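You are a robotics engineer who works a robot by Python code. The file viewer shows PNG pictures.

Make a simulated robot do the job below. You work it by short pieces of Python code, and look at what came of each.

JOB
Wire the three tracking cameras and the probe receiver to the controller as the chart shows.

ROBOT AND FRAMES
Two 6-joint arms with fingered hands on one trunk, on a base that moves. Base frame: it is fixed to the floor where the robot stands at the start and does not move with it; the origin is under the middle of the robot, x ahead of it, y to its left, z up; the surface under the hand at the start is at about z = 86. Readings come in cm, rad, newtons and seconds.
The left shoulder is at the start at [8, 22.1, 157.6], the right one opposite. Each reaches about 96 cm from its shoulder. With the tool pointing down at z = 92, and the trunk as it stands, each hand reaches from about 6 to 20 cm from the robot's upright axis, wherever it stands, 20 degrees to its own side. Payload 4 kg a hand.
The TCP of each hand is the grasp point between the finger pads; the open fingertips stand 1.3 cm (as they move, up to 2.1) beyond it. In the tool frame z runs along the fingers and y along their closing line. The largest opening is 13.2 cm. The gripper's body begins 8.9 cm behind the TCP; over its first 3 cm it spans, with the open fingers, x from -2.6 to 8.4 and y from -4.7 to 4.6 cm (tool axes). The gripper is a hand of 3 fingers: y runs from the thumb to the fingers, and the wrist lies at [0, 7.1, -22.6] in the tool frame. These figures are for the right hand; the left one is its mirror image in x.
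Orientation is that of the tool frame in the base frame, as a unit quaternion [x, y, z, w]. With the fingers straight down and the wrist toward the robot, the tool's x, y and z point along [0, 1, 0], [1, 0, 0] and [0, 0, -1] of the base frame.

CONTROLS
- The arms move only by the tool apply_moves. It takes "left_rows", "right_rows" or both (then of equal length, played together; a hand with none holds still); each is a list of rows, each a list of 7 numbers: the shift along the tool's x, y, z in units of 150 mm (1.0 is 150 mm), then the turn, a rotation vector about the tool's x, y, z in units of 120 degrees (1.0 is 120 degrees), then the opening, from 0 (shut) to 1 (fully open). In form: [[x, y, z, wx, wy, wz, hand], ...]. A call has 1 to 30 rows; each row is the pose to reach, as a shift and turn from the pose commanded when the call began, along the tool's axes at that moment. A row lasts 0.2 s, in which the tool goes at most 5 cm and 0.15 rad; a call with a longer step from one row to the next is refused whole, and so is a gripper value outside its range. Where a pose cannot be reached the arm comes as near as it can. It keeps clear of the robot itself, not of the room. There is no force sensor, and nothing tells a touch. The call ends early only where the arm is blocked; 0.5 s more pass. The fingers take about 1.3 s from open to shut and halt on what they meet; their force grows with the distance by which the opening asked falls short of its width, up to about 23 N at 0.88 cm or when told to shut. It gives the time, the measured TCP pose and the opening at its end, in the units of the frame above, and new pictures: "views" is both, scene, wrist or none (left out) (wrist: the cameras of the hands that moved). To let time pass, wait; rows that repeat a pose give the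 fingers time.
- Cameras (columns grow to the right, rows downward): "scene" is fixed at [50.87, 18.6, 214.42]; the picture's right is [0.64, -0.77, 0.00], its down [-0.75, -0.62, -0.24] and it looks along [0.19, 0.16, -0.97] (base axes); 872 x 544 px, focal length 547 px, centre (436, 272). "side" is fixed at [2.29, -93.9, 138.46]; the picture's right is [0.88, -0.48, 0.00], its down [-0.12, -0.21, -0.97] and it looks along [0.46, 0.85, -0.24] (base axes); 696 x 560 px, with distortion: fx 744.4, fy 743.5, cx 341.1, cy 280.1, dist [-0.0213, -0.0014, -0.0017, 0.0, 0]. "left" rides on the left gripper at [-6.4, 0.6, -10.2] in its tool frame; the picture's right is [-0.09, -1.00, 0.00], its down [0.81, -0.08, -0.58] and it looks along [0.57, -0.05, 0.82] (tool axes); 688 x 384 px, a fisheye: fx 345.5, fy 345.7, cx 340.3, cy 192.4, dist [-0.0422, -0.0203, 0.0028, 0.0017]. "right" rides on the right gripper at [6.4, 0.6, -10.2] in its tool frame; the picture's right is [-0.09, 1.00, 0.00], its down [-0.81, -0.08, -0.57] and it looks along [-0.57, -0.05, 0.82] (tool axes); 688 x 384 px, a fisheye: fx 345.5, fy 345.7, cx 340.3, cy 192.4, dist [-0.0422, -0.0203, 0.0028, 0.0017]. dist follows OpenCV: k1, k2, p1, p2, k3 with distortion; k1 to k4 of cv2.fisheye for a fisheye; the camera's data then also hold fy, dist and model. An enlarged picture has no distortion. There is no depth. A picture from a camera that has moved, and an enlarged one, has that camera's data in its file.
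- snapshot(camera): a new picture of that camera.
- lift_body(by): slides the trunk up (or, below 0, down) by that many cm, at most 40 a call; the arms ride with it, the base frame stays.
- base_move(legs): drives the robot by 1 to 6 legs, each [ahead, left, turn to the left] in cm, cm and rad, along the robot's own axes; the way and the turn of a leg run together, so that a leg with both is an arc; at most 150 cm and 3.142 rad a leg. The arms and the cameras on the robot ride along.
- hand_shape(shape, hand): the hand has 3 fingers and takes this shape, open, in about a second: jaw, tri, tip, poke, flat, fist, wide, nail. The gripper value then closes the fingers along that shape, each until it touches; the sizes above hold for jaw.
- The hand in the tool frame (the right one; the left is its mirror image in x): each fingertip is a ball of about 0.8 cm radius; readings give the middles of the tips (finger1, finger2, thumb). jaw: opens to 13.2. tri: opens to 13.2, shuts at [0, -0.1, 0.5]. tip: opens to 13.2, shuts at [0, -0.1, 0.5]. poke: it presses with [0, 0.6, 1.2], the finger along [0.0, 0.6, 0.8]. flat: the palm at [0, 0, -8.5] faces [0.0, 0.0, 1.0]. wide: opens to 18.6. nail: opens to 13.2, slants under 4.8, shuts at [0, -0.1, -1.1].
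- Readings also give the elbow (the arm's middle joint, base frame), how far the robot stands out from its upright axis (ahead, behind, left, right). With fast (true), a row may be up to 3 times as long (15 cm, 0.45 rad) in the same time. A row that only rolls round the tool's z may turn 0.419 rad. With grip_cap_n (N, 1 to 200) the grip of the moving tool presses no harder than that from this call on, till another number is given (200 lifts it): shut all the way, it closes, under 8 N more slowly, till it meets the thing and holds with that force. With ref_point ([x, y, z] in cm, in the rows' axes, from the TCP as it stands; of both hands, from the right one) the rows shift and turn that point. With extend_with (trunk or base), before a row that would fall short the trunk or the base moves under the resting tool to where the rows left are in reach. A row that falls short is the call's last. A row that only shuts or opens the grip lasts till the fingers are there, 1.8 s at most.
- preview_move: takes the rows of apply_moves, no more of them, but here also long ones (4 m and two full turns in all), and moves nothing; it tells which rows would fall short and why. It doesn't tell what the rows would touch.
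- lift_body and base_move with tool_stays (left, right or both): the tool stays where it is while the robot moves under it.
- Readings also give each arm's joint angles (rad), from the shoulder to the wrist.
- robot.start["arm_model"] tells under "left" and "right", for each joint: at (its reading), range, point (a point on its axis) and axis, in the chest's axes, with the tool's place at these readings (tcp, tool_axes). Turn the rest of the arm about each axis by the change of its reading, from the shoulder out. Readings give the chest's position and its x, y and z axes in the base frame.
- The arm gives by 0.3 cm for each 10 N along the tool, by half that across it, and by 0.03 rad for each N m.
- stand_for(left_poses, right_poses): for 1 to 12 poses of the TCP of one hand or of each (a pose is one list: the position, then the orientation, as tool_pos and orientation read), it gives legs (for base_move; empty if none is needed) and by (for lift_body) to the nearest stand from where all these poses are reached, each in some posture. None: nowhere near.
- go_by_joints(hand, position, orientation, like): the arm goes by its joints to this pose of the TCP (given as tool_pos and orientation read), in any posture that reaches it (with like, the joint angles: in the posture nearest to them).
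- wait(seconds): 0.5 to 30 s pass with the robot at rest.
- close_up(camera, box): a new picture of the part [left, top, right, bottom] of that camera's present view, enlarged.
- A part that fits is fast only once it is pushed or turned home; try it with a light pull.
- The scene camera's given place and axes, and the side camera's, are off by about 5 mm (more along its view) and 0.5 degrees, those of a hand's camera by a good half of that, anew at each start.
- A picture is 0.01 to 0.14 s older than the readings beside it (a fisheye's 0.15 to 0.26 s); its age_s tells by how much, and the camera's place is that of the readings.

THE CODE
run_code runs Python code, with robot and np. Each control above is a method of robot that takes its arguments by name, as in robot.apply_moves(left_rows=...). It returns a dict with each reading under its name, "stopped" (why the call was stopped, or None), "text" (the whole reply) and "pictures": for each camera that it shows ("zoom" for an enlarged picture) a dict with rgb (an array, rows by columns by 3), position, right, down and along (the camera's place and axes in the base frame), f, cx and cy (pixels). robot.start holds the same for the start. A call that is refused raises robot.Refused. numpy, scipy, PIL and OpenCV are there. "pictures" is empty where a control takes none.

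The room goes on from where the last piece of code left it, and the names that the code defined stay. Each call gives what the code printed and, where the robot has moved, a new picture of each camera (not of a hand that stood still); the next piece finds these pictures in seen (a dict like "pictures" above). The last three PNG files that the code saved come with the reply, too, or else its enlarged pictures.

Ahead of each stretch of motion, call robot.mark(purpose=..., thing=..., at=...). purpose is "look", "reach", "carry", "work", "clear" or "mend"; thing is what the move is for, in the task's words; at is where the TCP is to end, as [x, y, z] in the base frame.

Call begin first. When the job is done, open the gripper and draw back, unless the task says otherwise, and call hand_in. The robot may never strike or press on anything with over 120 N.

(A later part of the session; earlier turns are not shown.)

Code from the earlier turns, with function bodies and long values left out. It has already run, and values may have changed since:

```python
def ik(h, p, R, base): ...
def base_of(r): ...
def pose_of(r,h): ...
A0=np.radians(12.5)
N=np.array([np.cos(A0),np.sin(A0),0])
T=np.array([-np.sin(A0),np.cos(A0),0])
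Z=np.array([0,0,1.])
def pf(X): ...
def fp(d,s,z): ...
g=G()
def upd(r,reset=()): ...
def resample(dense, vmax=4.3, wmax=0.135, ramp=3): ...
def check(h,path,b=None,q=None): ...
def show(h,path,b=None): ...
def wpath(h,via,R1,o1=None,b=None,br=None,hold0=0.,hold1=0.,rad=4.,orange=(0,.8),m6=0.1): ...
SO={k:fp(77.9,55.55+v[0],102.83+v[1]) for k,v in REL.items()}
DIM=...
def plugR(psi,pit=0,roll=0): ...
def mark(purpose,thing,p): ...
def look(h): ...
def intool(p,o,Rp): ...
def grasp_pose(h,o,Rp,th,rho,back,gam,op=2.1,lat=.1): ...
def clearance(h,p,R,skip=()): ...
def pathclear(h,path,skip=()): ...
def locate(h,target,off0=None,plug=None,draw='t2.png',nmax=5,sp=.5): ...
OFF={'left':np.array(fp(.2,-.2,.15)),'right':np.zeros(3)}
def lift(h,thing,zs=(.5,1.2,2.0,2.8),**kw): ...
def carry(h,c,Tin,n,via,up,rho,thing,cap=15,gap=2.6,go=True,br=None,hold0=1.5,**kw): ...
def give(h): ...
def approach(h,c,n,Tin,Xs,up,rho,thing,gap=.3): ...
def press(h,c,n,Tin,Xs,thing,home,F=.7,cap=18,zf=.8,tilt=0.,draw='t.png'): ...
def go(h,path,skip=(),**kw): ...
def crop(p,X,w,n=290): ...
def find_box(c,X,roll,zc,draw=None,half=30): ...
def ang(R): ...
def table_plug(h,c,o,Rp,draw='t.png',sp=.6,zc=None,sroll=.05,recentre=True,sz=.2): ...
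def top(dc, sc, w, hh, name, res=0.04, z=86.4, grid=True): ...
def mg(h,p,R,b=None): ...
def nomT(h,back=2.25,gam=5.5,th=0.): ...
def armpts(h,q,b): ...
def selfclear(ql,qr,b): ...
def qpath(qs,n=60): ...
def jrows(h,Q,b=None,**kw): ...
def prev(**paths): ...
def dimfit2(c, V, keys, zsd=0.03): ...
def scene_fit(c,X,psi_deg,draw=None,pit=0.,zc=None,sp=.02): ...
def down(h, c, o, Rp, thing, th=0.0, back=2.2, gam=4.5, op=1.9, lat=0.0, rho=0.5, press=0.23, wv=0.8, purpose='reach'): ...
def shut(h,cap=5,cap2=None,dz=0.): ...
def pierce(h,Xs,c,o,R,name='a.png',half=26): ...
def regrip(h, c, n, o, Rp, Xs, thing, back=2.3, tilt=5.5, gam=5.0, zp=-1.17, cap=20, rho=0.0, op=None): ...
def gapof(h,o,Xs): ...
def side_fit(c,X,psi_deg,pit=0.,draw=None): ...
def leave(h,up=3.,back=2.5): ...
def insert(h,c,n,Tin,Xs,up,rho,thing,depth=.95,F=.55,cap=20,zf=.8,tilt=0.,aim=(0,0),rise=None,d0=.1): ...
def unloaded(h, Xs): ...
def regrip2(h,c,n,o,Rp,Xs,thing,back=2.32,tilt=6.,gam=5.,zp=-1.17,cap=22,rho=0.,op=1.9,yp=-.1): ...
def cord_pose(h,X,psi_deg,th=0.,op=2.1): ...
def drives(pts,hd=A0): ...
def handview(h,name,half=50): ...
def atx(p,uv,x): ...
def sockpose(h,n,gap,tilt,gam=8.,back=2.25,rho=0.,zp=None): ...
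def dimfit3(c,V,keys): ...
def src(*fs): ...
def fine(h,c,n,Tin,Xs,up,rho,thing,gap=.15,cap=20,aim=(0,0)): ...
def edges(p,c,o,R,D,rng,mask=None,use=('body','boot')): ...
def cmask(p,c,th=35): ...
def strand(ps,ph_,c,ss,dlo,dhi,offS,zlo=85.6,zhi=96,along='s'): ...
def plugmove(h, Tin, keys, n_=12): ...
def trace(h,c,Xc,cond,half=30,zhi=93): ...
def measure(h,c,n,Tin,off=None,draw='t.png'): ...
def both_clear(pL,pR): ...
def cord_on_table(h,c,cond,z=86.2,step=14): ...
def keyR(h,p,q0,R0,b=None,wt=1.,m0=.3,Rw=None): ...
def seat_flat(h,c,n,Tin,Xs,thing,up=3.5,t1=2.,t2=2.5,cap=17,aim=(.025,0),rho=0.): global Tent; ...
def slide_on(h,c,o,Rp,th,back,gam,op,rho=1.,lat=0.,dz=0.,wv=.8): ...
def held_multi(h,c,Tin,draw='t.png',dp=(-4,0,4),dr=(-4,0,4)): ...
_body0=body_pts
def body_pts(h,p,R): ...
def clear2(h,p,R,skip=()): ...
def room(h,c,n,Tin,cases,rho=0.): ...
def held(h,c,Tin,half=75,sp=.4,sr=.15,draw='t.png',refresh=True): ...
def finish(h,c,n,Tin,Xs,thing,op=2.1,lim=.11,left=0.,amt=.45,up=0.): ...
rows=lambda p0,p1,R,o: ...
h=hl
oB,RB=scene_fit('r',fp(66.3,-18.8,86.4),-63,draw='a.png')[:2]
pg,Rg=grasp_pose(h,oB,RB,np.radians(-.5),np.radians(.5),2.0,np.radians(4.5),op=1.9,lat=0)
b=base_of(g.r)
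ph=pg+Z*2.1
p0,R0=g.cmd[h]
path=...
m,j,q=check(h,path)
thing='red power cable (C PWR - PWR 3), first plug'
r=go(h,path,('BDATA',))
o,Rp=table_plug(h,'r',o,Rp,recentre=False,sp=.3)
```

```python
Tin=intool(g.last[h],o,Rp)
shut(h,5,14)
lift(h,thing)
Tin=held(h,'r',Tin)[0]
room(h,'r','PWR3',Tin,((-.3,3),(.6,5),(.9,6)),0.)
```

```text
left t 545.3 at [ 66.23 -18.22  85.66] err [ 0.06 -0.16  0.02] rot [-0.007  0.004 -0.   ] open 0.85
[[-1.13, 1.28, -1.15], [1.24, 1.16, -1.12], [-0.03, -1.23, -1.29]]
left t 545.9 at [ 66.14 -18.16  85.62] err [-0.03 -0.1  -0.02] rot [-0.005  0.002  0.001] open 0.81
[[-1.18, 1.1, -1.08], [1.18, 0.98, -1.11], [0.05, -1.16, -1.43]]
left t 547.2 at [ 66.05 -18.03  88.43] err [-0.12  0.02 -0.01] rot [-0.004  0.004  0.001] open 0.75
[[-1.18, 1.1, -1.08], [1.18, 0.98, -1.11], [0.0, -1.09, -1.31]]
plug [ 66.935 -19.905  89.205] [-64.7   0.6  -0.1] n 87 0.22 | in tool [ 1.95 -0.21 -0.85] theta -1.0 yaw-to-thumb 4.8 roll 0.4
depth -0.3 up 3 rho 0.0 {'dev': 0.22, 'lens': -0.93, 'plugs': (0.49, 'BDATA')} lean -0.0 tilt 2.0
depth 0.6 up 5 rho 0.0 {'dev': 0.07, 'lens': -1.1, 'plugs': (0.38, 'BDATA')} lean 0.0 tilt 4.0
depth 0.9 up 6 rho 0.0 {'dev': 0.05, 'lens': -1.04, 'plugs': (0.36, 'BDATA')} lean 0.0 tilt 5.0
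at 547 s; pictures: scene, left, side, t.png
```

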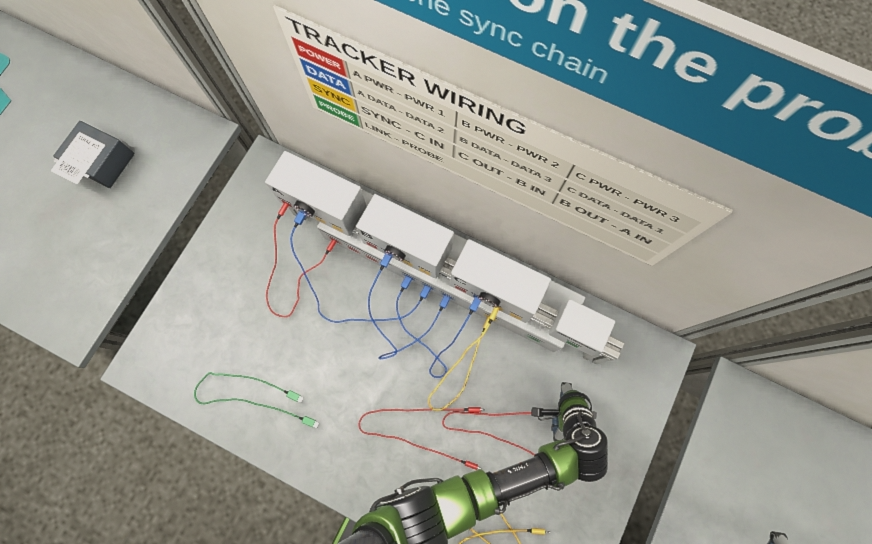

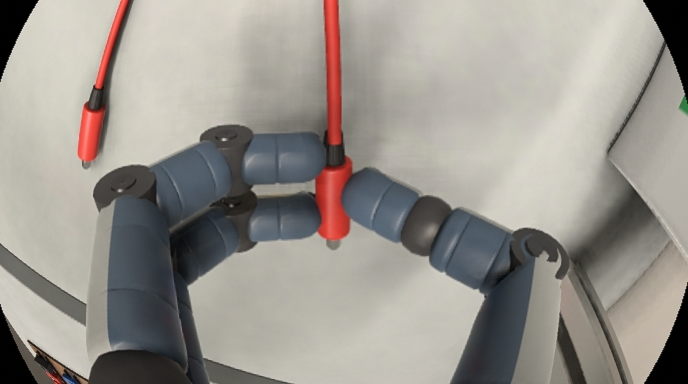

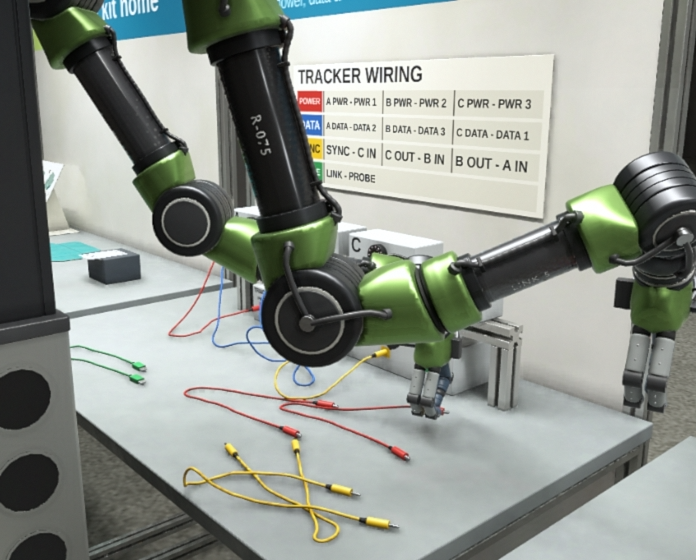

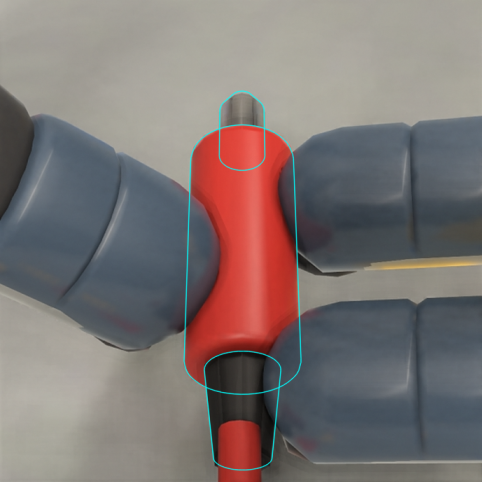

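```python
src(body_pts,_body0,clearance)
for rho in(6,10,14,18,22):
    room(h,'r','PWR3',Tin,((-.3,4),(.6,6),(.9,8)),rho)
```

```text
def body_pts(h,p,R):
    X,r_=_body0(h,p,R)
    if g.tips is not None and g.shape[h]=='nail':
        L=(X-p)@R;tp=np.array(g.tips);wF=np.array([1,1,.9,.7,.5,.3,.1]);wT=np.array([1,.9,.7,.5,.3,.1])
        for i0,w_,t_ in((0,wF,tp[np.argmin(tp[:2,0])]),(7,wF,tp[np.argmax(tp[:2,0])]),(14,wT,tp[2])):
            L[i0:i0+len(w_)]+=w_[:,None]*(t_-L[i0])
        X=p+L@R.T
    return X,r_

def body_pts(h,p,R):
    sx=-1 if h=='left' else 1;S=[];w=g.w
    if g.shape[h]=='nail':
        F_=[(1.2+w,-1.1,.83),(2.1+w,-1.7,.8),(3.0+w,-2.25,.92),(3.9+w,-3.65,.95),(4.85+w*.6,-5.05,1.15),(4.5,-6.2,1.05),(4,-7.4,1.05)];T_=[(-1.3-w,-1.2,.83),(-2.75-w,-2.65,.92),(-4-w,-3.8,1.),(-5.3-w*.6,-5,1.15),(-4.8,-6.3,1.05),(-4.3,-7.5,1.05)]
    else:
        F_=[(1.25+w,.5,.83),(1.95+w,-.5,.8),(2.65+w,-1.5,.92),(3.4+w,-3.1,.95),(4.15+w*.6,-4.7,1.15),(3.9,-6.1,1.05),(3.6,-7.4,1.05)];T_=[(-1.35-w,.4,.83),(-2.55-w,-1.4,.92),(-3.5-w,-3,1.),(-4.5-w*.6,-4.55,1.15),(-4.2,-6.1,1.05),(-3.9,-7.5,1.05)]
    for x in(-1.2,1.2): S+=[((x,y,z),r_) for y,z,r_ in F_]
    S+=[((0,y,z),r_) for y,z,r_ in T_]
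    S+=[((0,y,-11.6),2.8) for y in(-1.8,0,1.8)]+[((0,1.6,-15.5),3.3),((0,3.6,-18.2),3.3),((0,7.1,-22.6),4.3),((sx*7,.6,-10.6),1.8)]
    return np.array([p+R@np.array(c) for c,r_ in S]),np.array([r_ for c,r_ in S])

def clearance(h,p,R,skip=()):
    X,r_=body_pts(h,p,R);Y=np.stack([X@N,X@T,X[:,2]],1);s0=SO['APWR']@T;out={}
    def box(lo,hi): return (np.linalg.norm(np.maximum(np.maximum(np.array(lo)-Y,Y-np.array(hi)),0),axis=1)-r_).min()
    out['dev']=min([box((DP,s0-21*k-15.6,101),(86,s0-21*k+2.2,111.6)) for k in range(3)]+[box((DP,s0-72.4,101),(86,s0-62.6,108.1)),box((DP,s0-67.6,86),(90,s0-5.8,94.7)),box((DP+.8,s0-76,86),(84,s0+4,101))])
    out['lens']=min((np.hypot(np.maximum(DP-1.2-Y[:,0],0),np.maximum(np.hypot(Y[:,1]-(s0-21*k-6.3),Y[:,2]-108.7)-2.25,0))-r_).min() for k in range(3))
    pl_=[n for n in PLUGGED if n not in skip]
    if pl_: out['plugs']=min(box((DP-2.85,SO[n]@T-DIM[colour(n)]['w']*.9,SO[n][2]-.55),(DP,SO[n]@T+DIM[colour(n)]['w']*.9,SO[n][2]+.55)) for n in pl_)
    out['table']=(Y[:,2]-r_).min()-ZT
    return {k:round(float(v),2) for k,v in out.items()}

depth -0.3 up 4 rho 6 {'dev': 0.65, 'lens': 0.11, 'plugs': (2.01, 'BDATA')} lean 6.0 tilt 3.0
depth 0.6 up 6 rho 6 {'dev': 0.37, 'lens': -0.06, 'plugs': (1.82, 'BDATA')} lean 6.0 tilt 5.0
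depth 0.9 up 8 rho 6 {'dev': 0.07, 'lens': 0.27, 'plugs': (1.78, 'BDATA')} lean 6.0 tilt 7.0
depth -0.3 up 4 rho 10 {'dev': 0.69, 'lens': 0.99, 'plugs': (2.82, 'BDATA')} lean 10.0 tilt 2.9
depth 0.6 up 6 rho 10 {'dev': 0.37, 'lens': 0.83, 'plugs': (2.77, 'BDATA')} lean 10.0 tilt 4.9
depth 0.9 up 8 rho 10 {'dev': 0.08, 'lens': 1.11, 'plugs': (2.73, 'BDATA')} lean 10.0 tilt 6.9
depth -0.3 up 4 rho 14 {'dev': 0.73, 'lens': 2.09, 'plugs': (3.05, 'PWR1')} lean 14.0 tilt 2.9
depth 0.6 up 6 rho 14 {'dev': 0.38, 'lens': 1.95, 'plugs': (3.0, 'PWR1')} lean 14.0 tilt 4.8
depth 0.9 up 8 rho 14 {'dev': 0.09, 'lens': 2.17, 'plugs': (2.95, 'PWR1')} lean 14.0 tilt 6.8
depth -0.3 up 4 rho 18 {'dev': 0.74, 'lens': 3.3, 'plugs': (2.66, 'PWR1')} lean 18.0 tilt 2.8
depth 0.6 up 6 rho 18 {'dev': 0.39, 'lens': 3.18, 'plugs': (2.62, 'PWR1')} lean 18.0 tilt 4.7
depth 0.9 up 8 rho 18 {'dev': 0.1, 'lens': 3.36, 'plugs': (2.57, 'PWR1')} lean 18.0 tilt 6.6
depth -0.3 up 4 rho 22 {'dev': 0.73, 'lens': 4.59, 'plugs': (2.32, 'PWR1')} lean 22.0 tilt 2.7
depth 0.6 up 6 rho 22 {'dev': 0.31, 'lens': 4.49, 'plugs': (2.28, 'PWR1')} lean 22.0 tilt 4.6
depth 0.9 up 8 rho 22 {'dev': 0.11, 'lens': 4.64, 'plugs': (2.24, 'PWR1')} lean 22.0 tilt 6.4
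at 547 s; pictures: none, as the robot has not moved
```

```python
p0=g.cmd[h][0]
via=[p0+Z*6+T*1,fp(55,-4,103),fp(49,18,105),fp(53,38,100)]
carry(h,'r',Tin,'PWR3',via,3.,13.,thing,cap=14,br=0)
Tin,Xs,o,R=measure(h,'r','PWR3',Tin,OFF[h])
```

```text
left 23 rows; min margin 0.22 jump 0.2 q end [ 0.36  0.39  0.    1.05 -0.43 -1.21 -1.9 ] tilt max 13 zmin 89.0
{'dev': 2.44, 'lens': 2.95, 'plugs': 3.5, 'table': 3.03}
margin at full depth [0.44, 0.18]
left t 552.3 at [72.48 35.94 88.86] err [-0.19  0.07 -0.16] rot [ 0.001 -0.    -0.005] open 0.69
[[-1.18, 1.1, -1.08], [1.24, 1.02, -1.15], [0.0, -1.09, -1.31]]
plug [74.571 36.078 89.698] [  1.    1.7 -12.6] n 86 0.27 | in tool [ 1.97 -0.27 -0.79] theta -0.1 yaw-to-thumb 6.3 roll 0.5
socket PWR3 [78.241 36.026 89.947] off [ 0.341 -0.274  0.137] rot [-0.005 -0.022 -0.01 ] bias 0.026 [('PWR3', 56), ('PWR2', 41)] med 0.34 [0.022 0.003 0.015]
socket - tip (ahead,left,up) [ 2.771 -0.068  0.224]
at 552 s; pictures: scene, left, side, t.png
```

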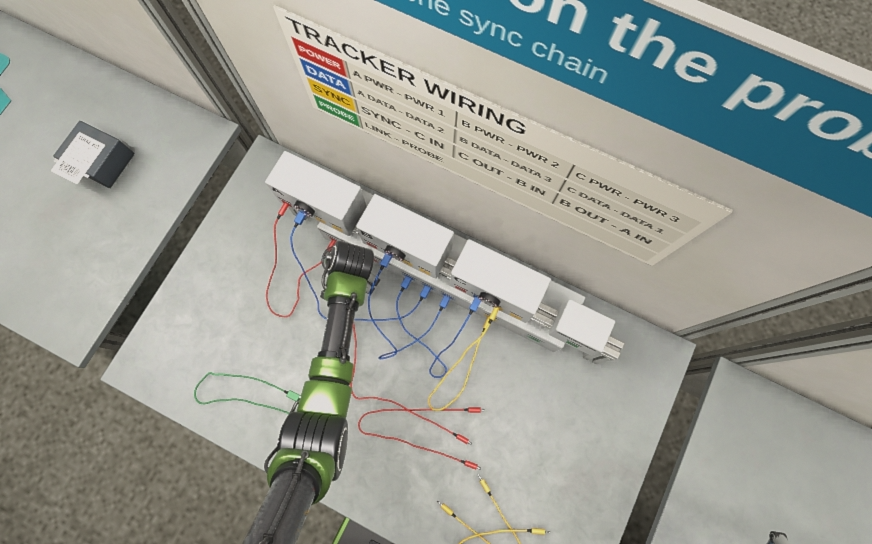

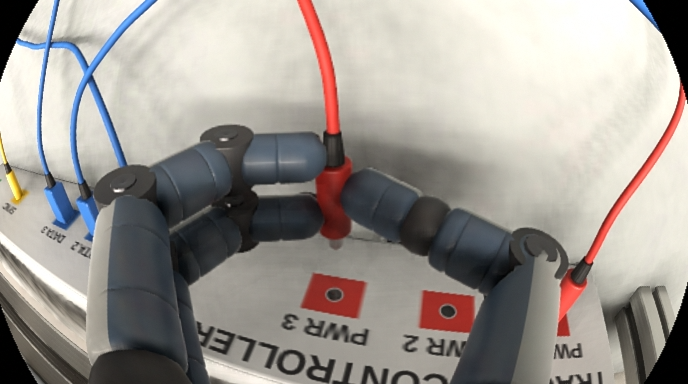

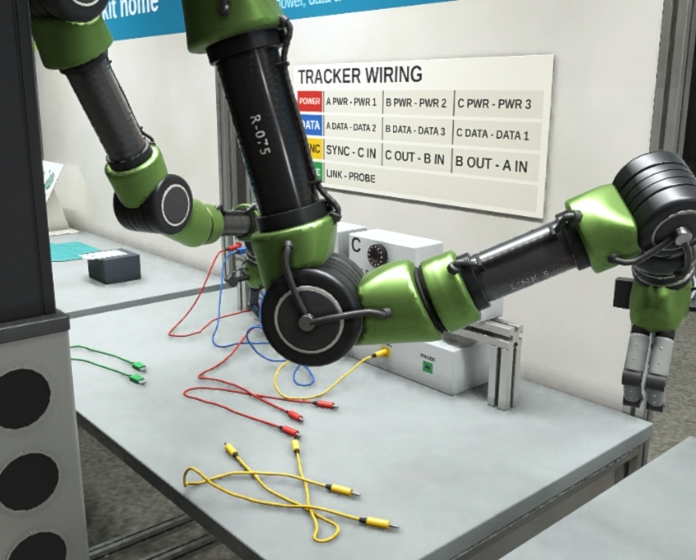

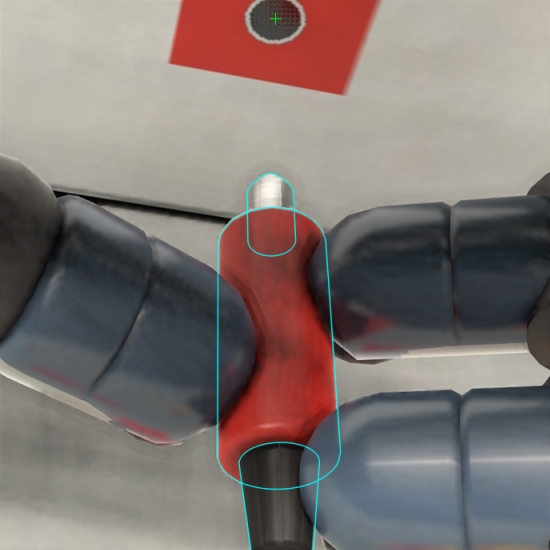

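```python
Tin,Xs,o,R=measure(h,'r','PWR3',Tin,Xs-SO['PWR3'])
Tin,Xs,o,R=approach(h,'r','PWR3',Tin,Xs,4.,13.,thing,gap=.3)
pierce(h,Xs,'r',o,R)
```

```text
plug [74.573 36.078 89.697] [  1.    1.7 -12.6] n 86 0.27 | in tool [ 1.98 -0.28 -0.79] theta -0.1 yaw-to-thumb 6.3 roll 0.5
socket PWR3 [78.243 36.022 89.945] off [ 0.343 -0.278  0.135] rot [-0.006 -0.024 -0.011] bias 0.027 [('PWR3', 56), ('PWR2', 41)] med 0.36 [0.021 0.003 0.015]
socket - tip (ahead,left,up) [ 2.77  -0.073  0.221]
left t 553.6 at [75.13 35.81 88.9 ] err [-0.04 -0.05 -0.23] rot [0.    0.007 0.   ] open 0.69
plug [77.037 35.978 89.909] [  0.2   3.2 -12.6] n 86 0.15 | in tool [ 1.97 -0.28 -0.77] theta 0.5 yaw-to-thumb 6.5 roll 0.5
socket PWR3 [78.035 36.061 90.225] off [ 0.135 -0.239  0.415] rot [-0.    -0.01  -0.004] bias -0.002 [('PWR3', 43)] med 0.28 [0.093 0.003 0.077]
socket - tip (ahead,left,up) [0.099 0.079 0.267]
at 554 s; pictures: scene, left, side, t.png, a.png
```

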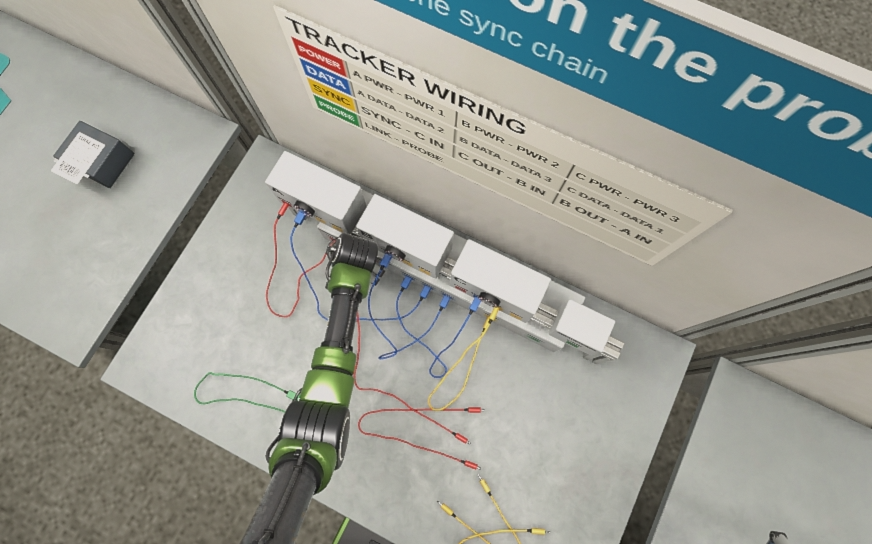

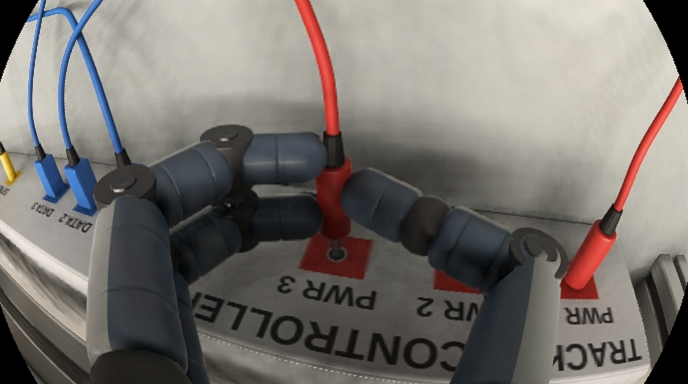

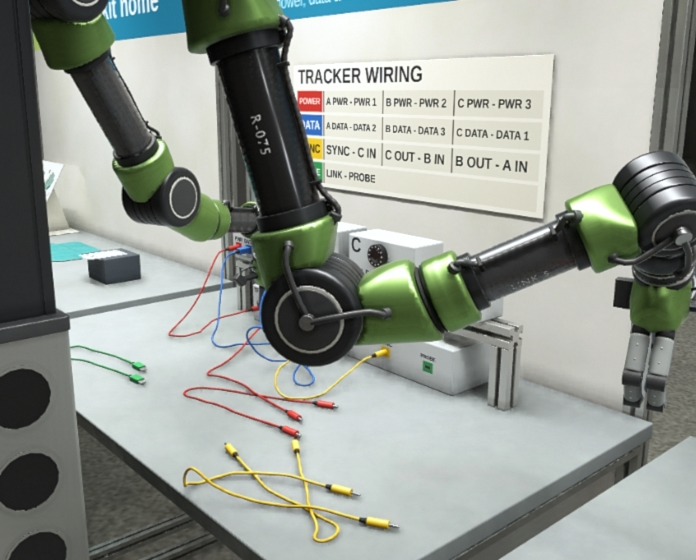

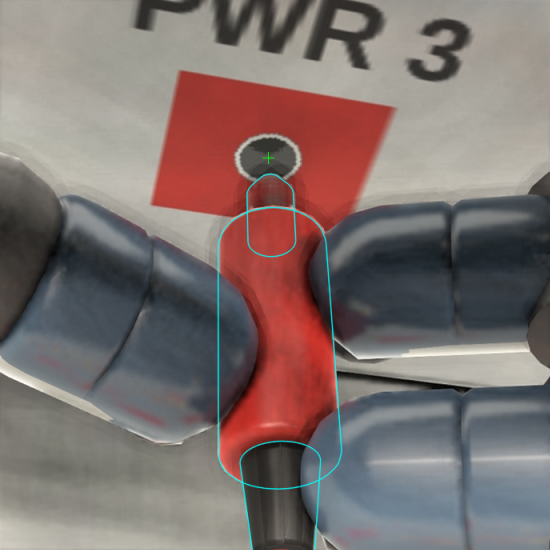

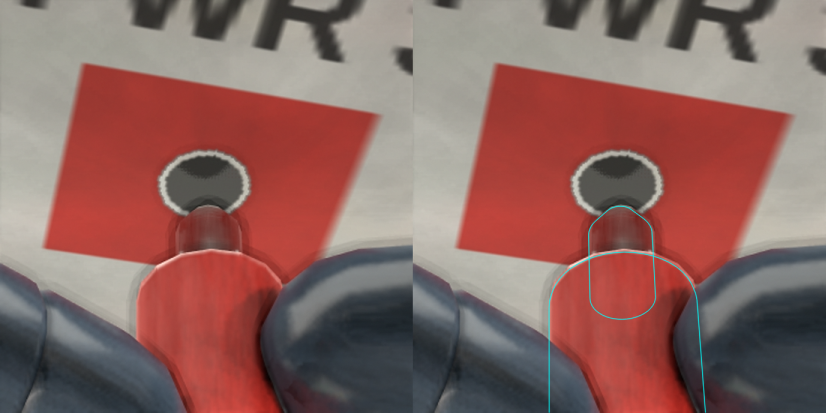

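```python
import io,contextlib
buf=io.StringIO()
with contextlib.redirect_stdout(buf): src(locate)
s_=buf.getvalue().replace('x[6]/.01]','(x[6]-g.bias)/g.bsd]').replace('x=np.r_[off,0,0,0,0]','x=np.r_[off,0,0,0,g.bias]')
LOCATE_SRC=s_
exec(s_)
g.bias,g.bsd=.026,.003
Tin,Xs,o,R=measure(h,'r','PWR3',Tin,fp(78.25,36.02,89.97)-SO['PWR3'])
```

```text
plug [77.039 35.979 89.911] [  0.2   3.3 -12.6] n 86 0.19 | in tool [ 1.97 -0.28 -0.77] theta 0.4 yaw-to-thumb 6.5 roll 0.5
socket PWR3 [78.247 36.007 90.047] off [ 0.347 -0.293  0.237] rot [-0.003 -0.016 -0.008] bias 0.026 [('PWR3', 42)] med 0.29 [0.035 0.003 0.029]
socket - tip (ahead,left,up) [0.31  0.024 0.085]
at 554 s; pictures: t.png
```

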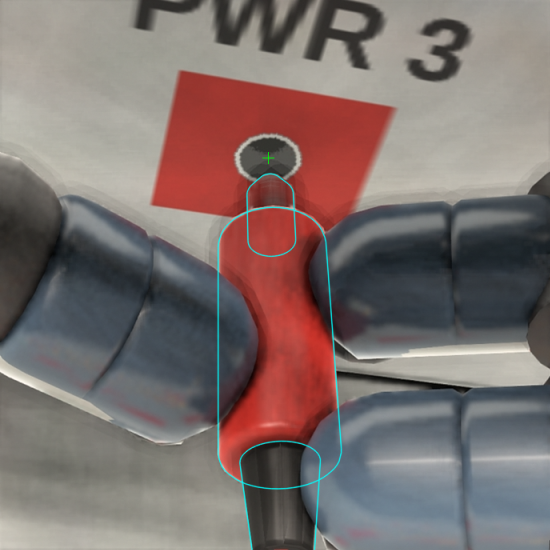

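```python
Tent=Tin
Tin,Xs,o,R=insert(h,'r','PWR3',Tin,Xs,4.,13.,thing,depth=.7,F=.5,cap=16,tilt=1.5)
gapof(h,o,Xs);print(clearance(h,pose_of(g.r,h)[0]-(Xs-SO['PWR3']),pose_of(g.r,h)[1]))
pierce(h,Xs,'r',o,R)
```

```text
left t 555.1 at [76.03 36.   89.19] err [-0.63  0.07 -0.32] rot [-0.002  0.005  0.002] open 0.61
[[-1.18, 1.1, -1.08], [1.19, 0.97, -1.07], [0.0, -1.09, -1.31]]
plug [77.775 36.114 90.019] [ -1.7   3.  -12.4] n 83 0.21 | in tool [ 1.92 -0.22 -0.62] theta 2.7 yaw-to-thumb 5.2 roll 0.5
socket PWR3 [78.227 36.088 90.007] off [ 0.327 -0.212  0.197] rot [-0.  0. -0.] bias 0.026 [('PWR3', 24)] med 0.14 [0.401 0.034 0.311]
socket - tip (ahead,left,up) [-0.446 -0.    -0.06 ]
gap on the axis 0.440
gap on the axis 0.440
{'dev': 0.42, 'lens': 2.04, 'plugs': 2.77, 'table': 3.01}
at 555 s; pictures: scene, left, side, t.png, a.png
```

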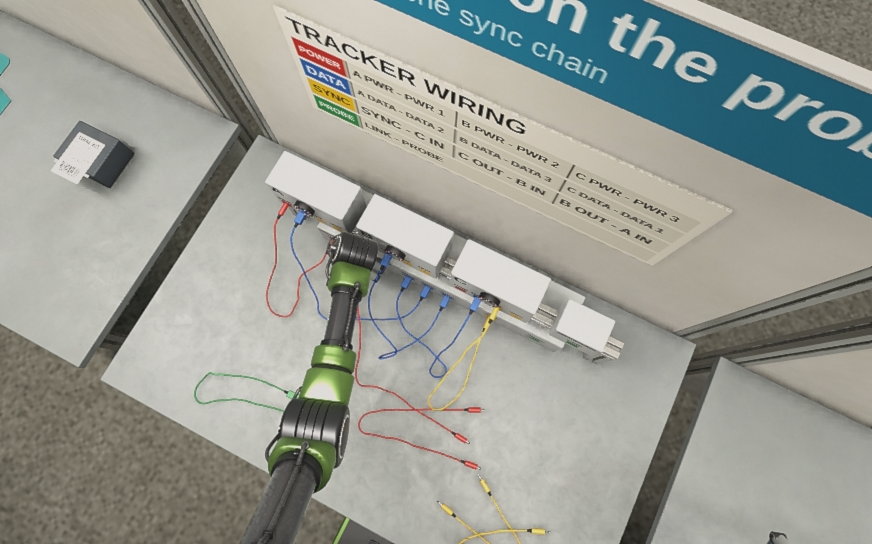

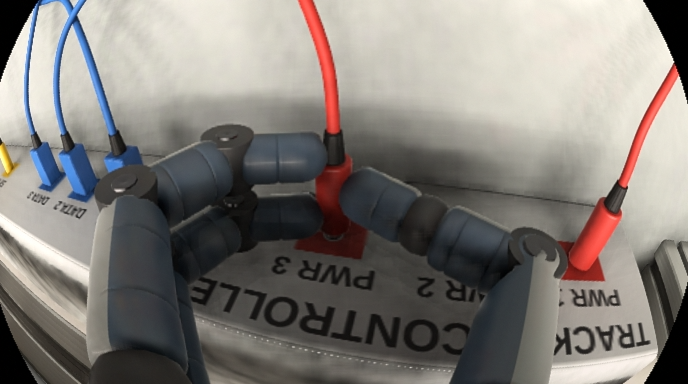

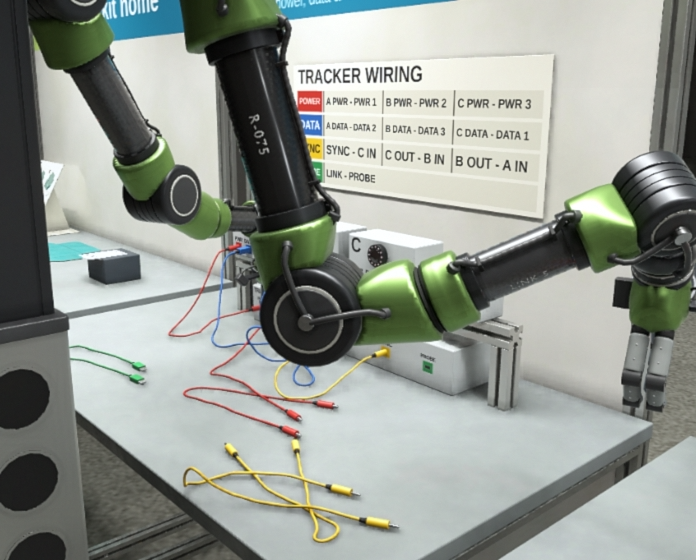

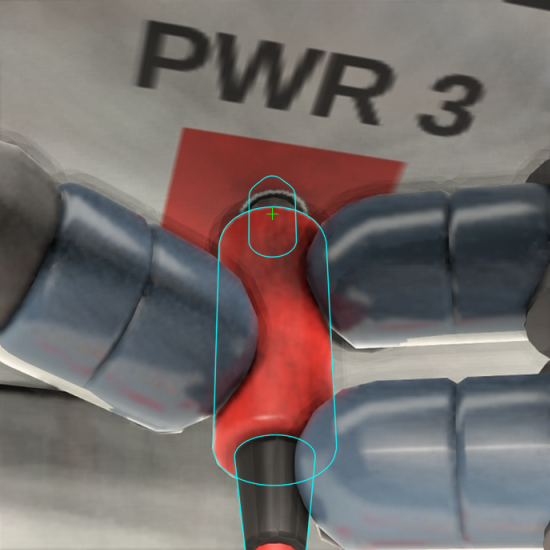

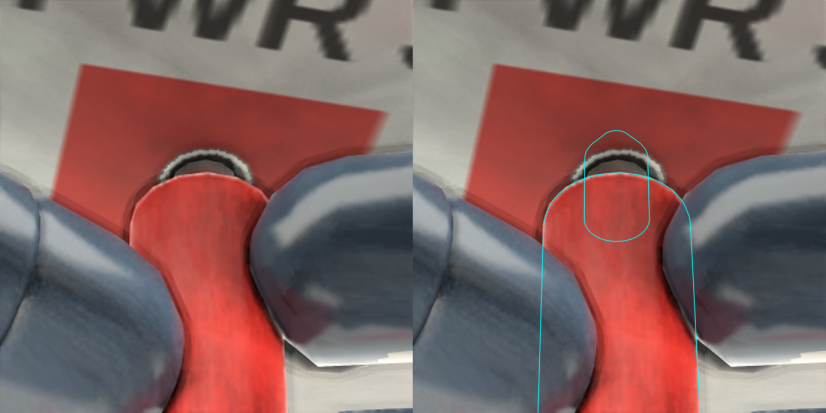

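```python
Tin,Xs,o,R=press(h,'r','PWR3',Tin,Xs,thing,1.0,F=.7,cap=21,tilt=1.5)
gapof(h,o,Xs);g.tips=g.r[h+'_fingertips'];print(clearance(h,pose_of(g.r,h)[0]-(g.Xc-SO['PWR3']),pose_of(g.r,h)[1]));g.tips=None
pierce(h,Xs,'r',o,R)
```

```text
left t 556.4 at [76.48 35.85 89.25] err [-0.67 -0.09 -0.38] rot [-0.004  0.008  0.004] open 0.61
[[-1.18, 1.1, -1.08], [1.19, 0.97, -1.07], [0.0, -0.98, -1.4]]
plug [78.263 36.066 90.041] [ -0.7   3.  -12.5] n 78 0.25 | in tool [ 1.91 -0.25 -0.56] theta 3.8 yaw-to-thumb 6.2 roll 0.5
socket PWR3 [78.226 36.056 90.012] off [ 0.326 -0.244  0.202] rot [ 0.  0. -0.] bias 0.026 [('PWR3', 16)] med 0.30 [0.392 0.034 0.308]
socket - tip (ahead,left,up) [-0.936  0.001 -0.077]
gap on the axis -0.070
{'dev': 0.08, 'lens': 2.01, 'plugs': 3.17, 'table': 3.22}
at 556 s; pictures: scene, left, side, t.png, a.png
```

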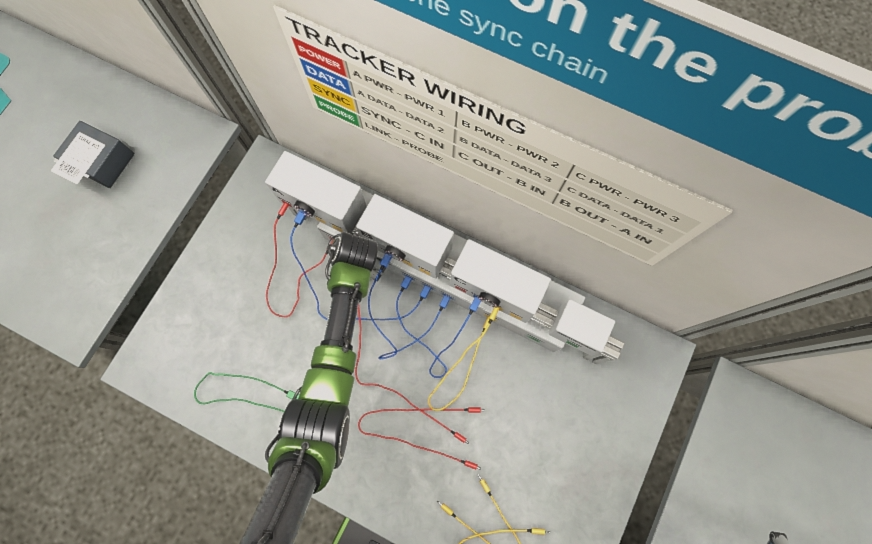

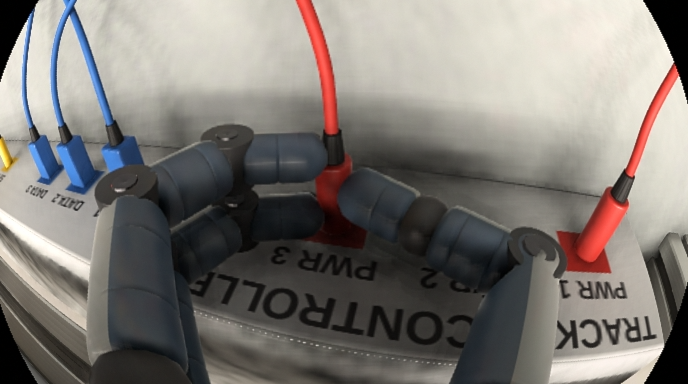

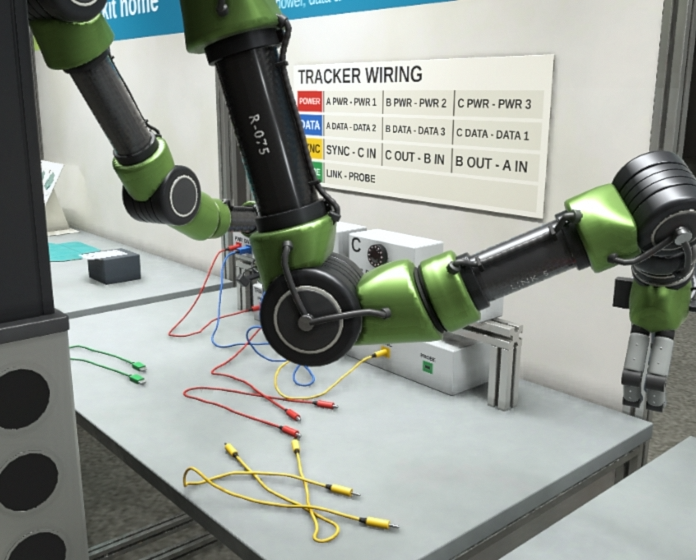

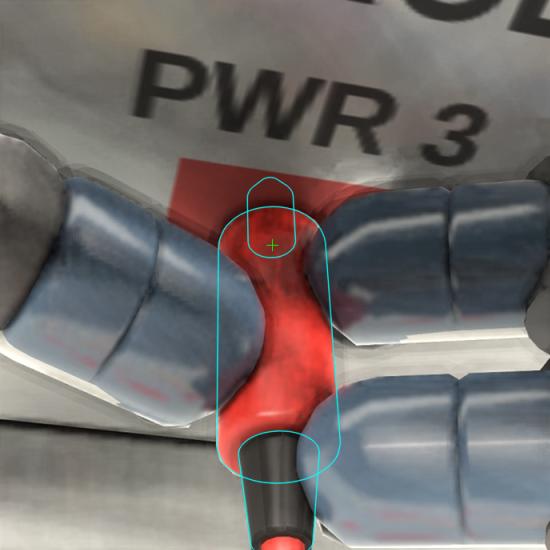

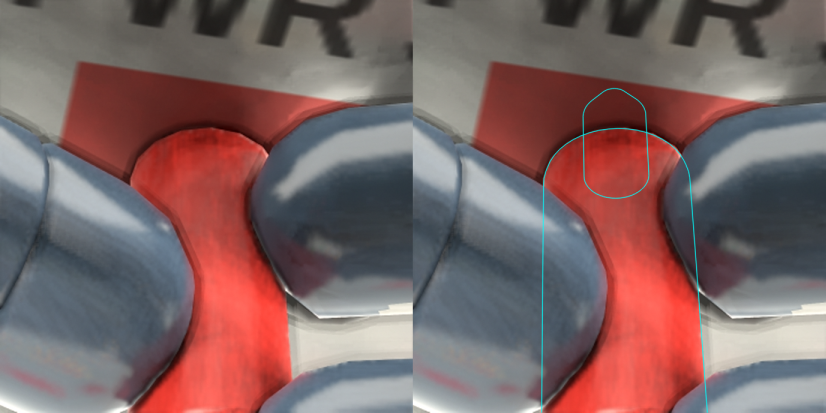

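```python
Tin,Xs,o,R=finish(h,'r','PWR3',Tin,Xs,thing,op=1.9,lim=.08,left=0.,amt=.4)
pierce(h,Xs,'r',o,R)
top(55,10,60,46,'top.png',res=0.05)
```

```text
left t 557.4 at [76.41 35.92 89.02] err [0.29 0.06 0.04] rot [-0.    -0.008  0.002] open 0.62
plug [78.24  36.101 89.887] [ -0.1   3.5 -12.5] n 77 0.24 | in tool [ 1.94 -0.28 -0.61] theta 3.8 yaw-to-thumb 7.0 roll 0.6
socket PWR3 [78.158 36.106 89.91 ] off [ 0.258 -0.194  0.1  ] rot [-0.  0. -0.] bias 0.026 [('PWR3', 18)] med 0.16 [0.433 0.039 0.328]
socket - tip (ahead,left,up) [-0.98   0.006 -0.032]
gap on the axis -0.055
left t 558.1 at [76.05 35.84 88.94] err [-0.15 -0.05 -0.22] rot [-0.003  0.001  0.001] open 1.28
plug [78.368 36.158 89.867] [ -0.8   4.7 -12.4] n 72 0.88 | in tool [ 2.56 -0.33 -0.73] theta 2.5 yaw-to-thumb 6.0 roll 0.6
socket PWR3 [80.444 35.806 87.764] off [ 2.544 -0.494 -2.046] rot [-0.    -0.001 -0.   ] bias 0.026 [('PWR3', 23)] med 0.36 [0.078 0.006 0.06 ]
socket - tip (ahead,left,up) [ 1.178 -0.339 -2.178]
gap on the axis -0.549
['PWR1', 'APWR', 'SYNC', 'CIN', 'DATA1', 'CDATA', 'DATA2', 'ADATA', 'DATA3', 'BDATA', 'PWR3']
at 558 s; pictures: scene, left, side, t.png, a.png, top.png
```

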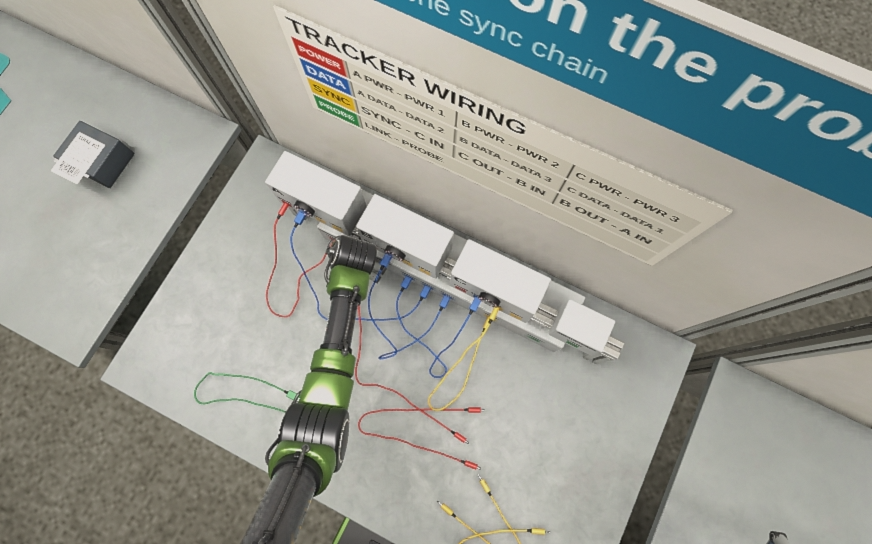

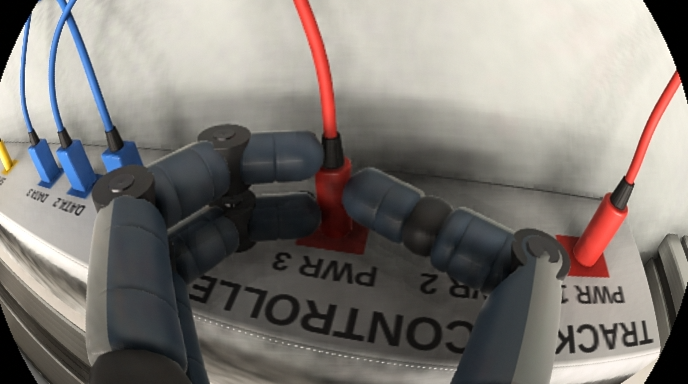

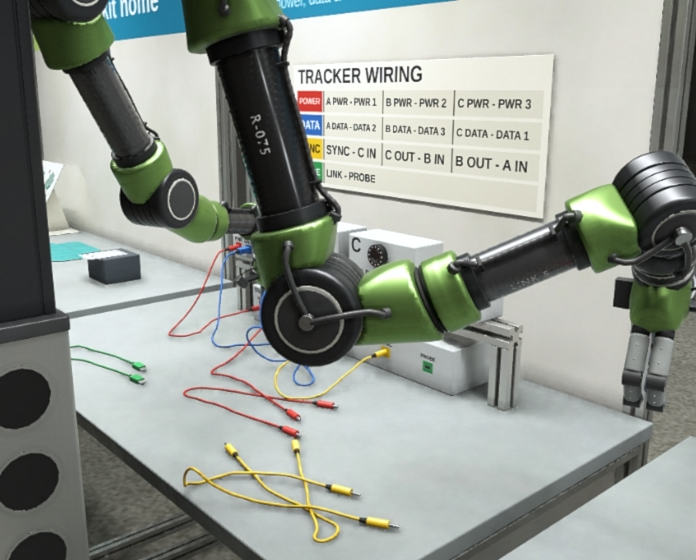

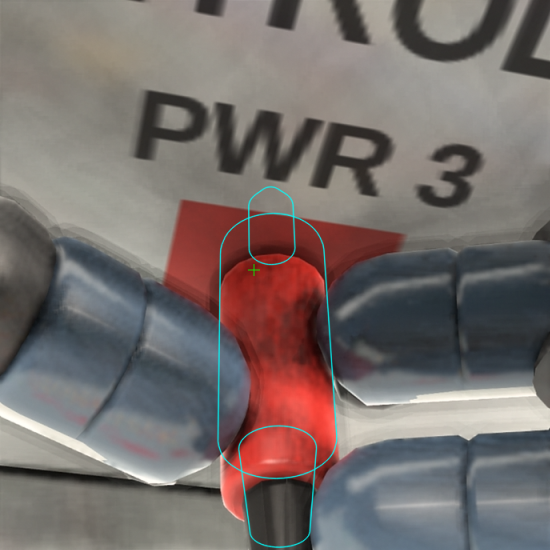

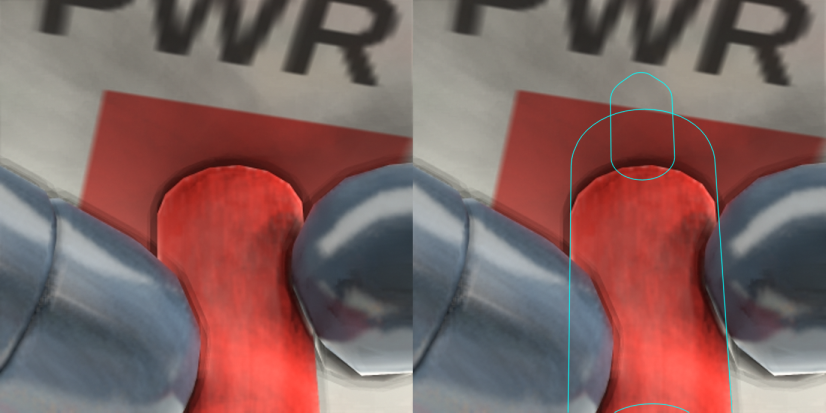

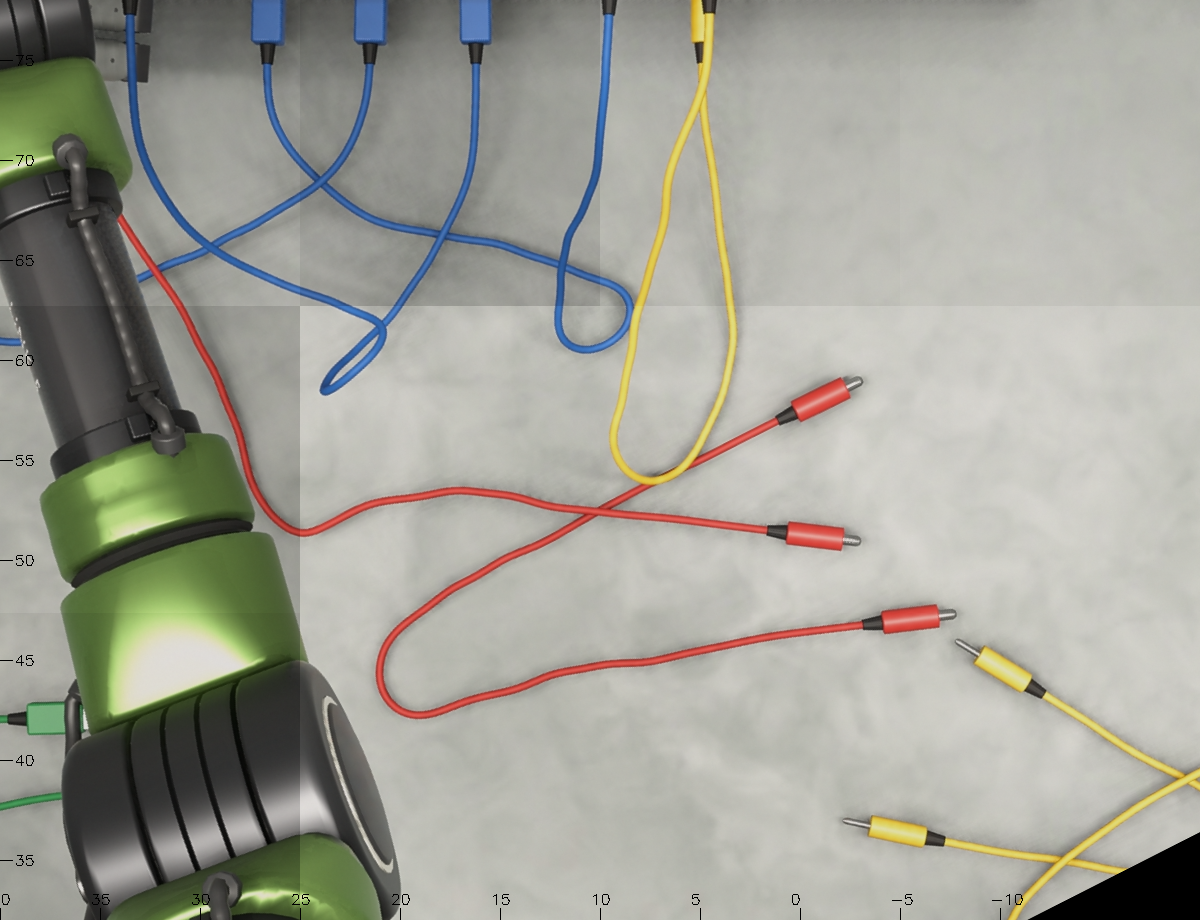

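```python
r=robot.wait(seconds=0.5);upd(r);print(r['left_opening'] if 'left_opening' in r else [k for k in r], r['left_fingertips'])
look(h)
Xs=fp(78.2,36.05,89.95);Tn=intool(g.last[h],Xs-N*0.0,plugR(A0,.05,np.radians(-12.5)))
print(Tn[0])
Tn,Xs,o,R=measure(h,'r','PWR3',Tn,Xs-SO['PWR3']);gapof(h,o,Xs)
oB,RB=scene_fit('r',fp(51.2,-.7,86.4),-95,draw='a.png')[:2]
```

```text
1.93 [[-1.11, 1.64, -1.11], [1.17, 1.76, -1.08], [-0.03, -1.78, -1.2]]
[ 2.3   -0.331 -0.699]
plug [78.09  36.035 90.013] [  0.4   4.7 -12.5] n 163 0.22 | in tool [ 2.2  -0.29 -0.77] theta 2.2 yaw-to-thumb 7.2 roll 0.6
socket PWR3 [77.979 36.04  90.094] off [ 0.079 -0.26   0.284] rot [-0.002 -0.017 -0.005] bias 0.026 [('PWR3', 46)] med 0.30 [0.036 0.003 0.03 ]
socket - tip (ahead,left,up) [-1.008 -0.001  0.008]
gap on the axis -0.014
scene plug [51.12 -2.1  86.58] [-96.9  -0.   -0. ] 162 0.65
at 559 s; pictures: scene, left, side, t.png, a.png
```

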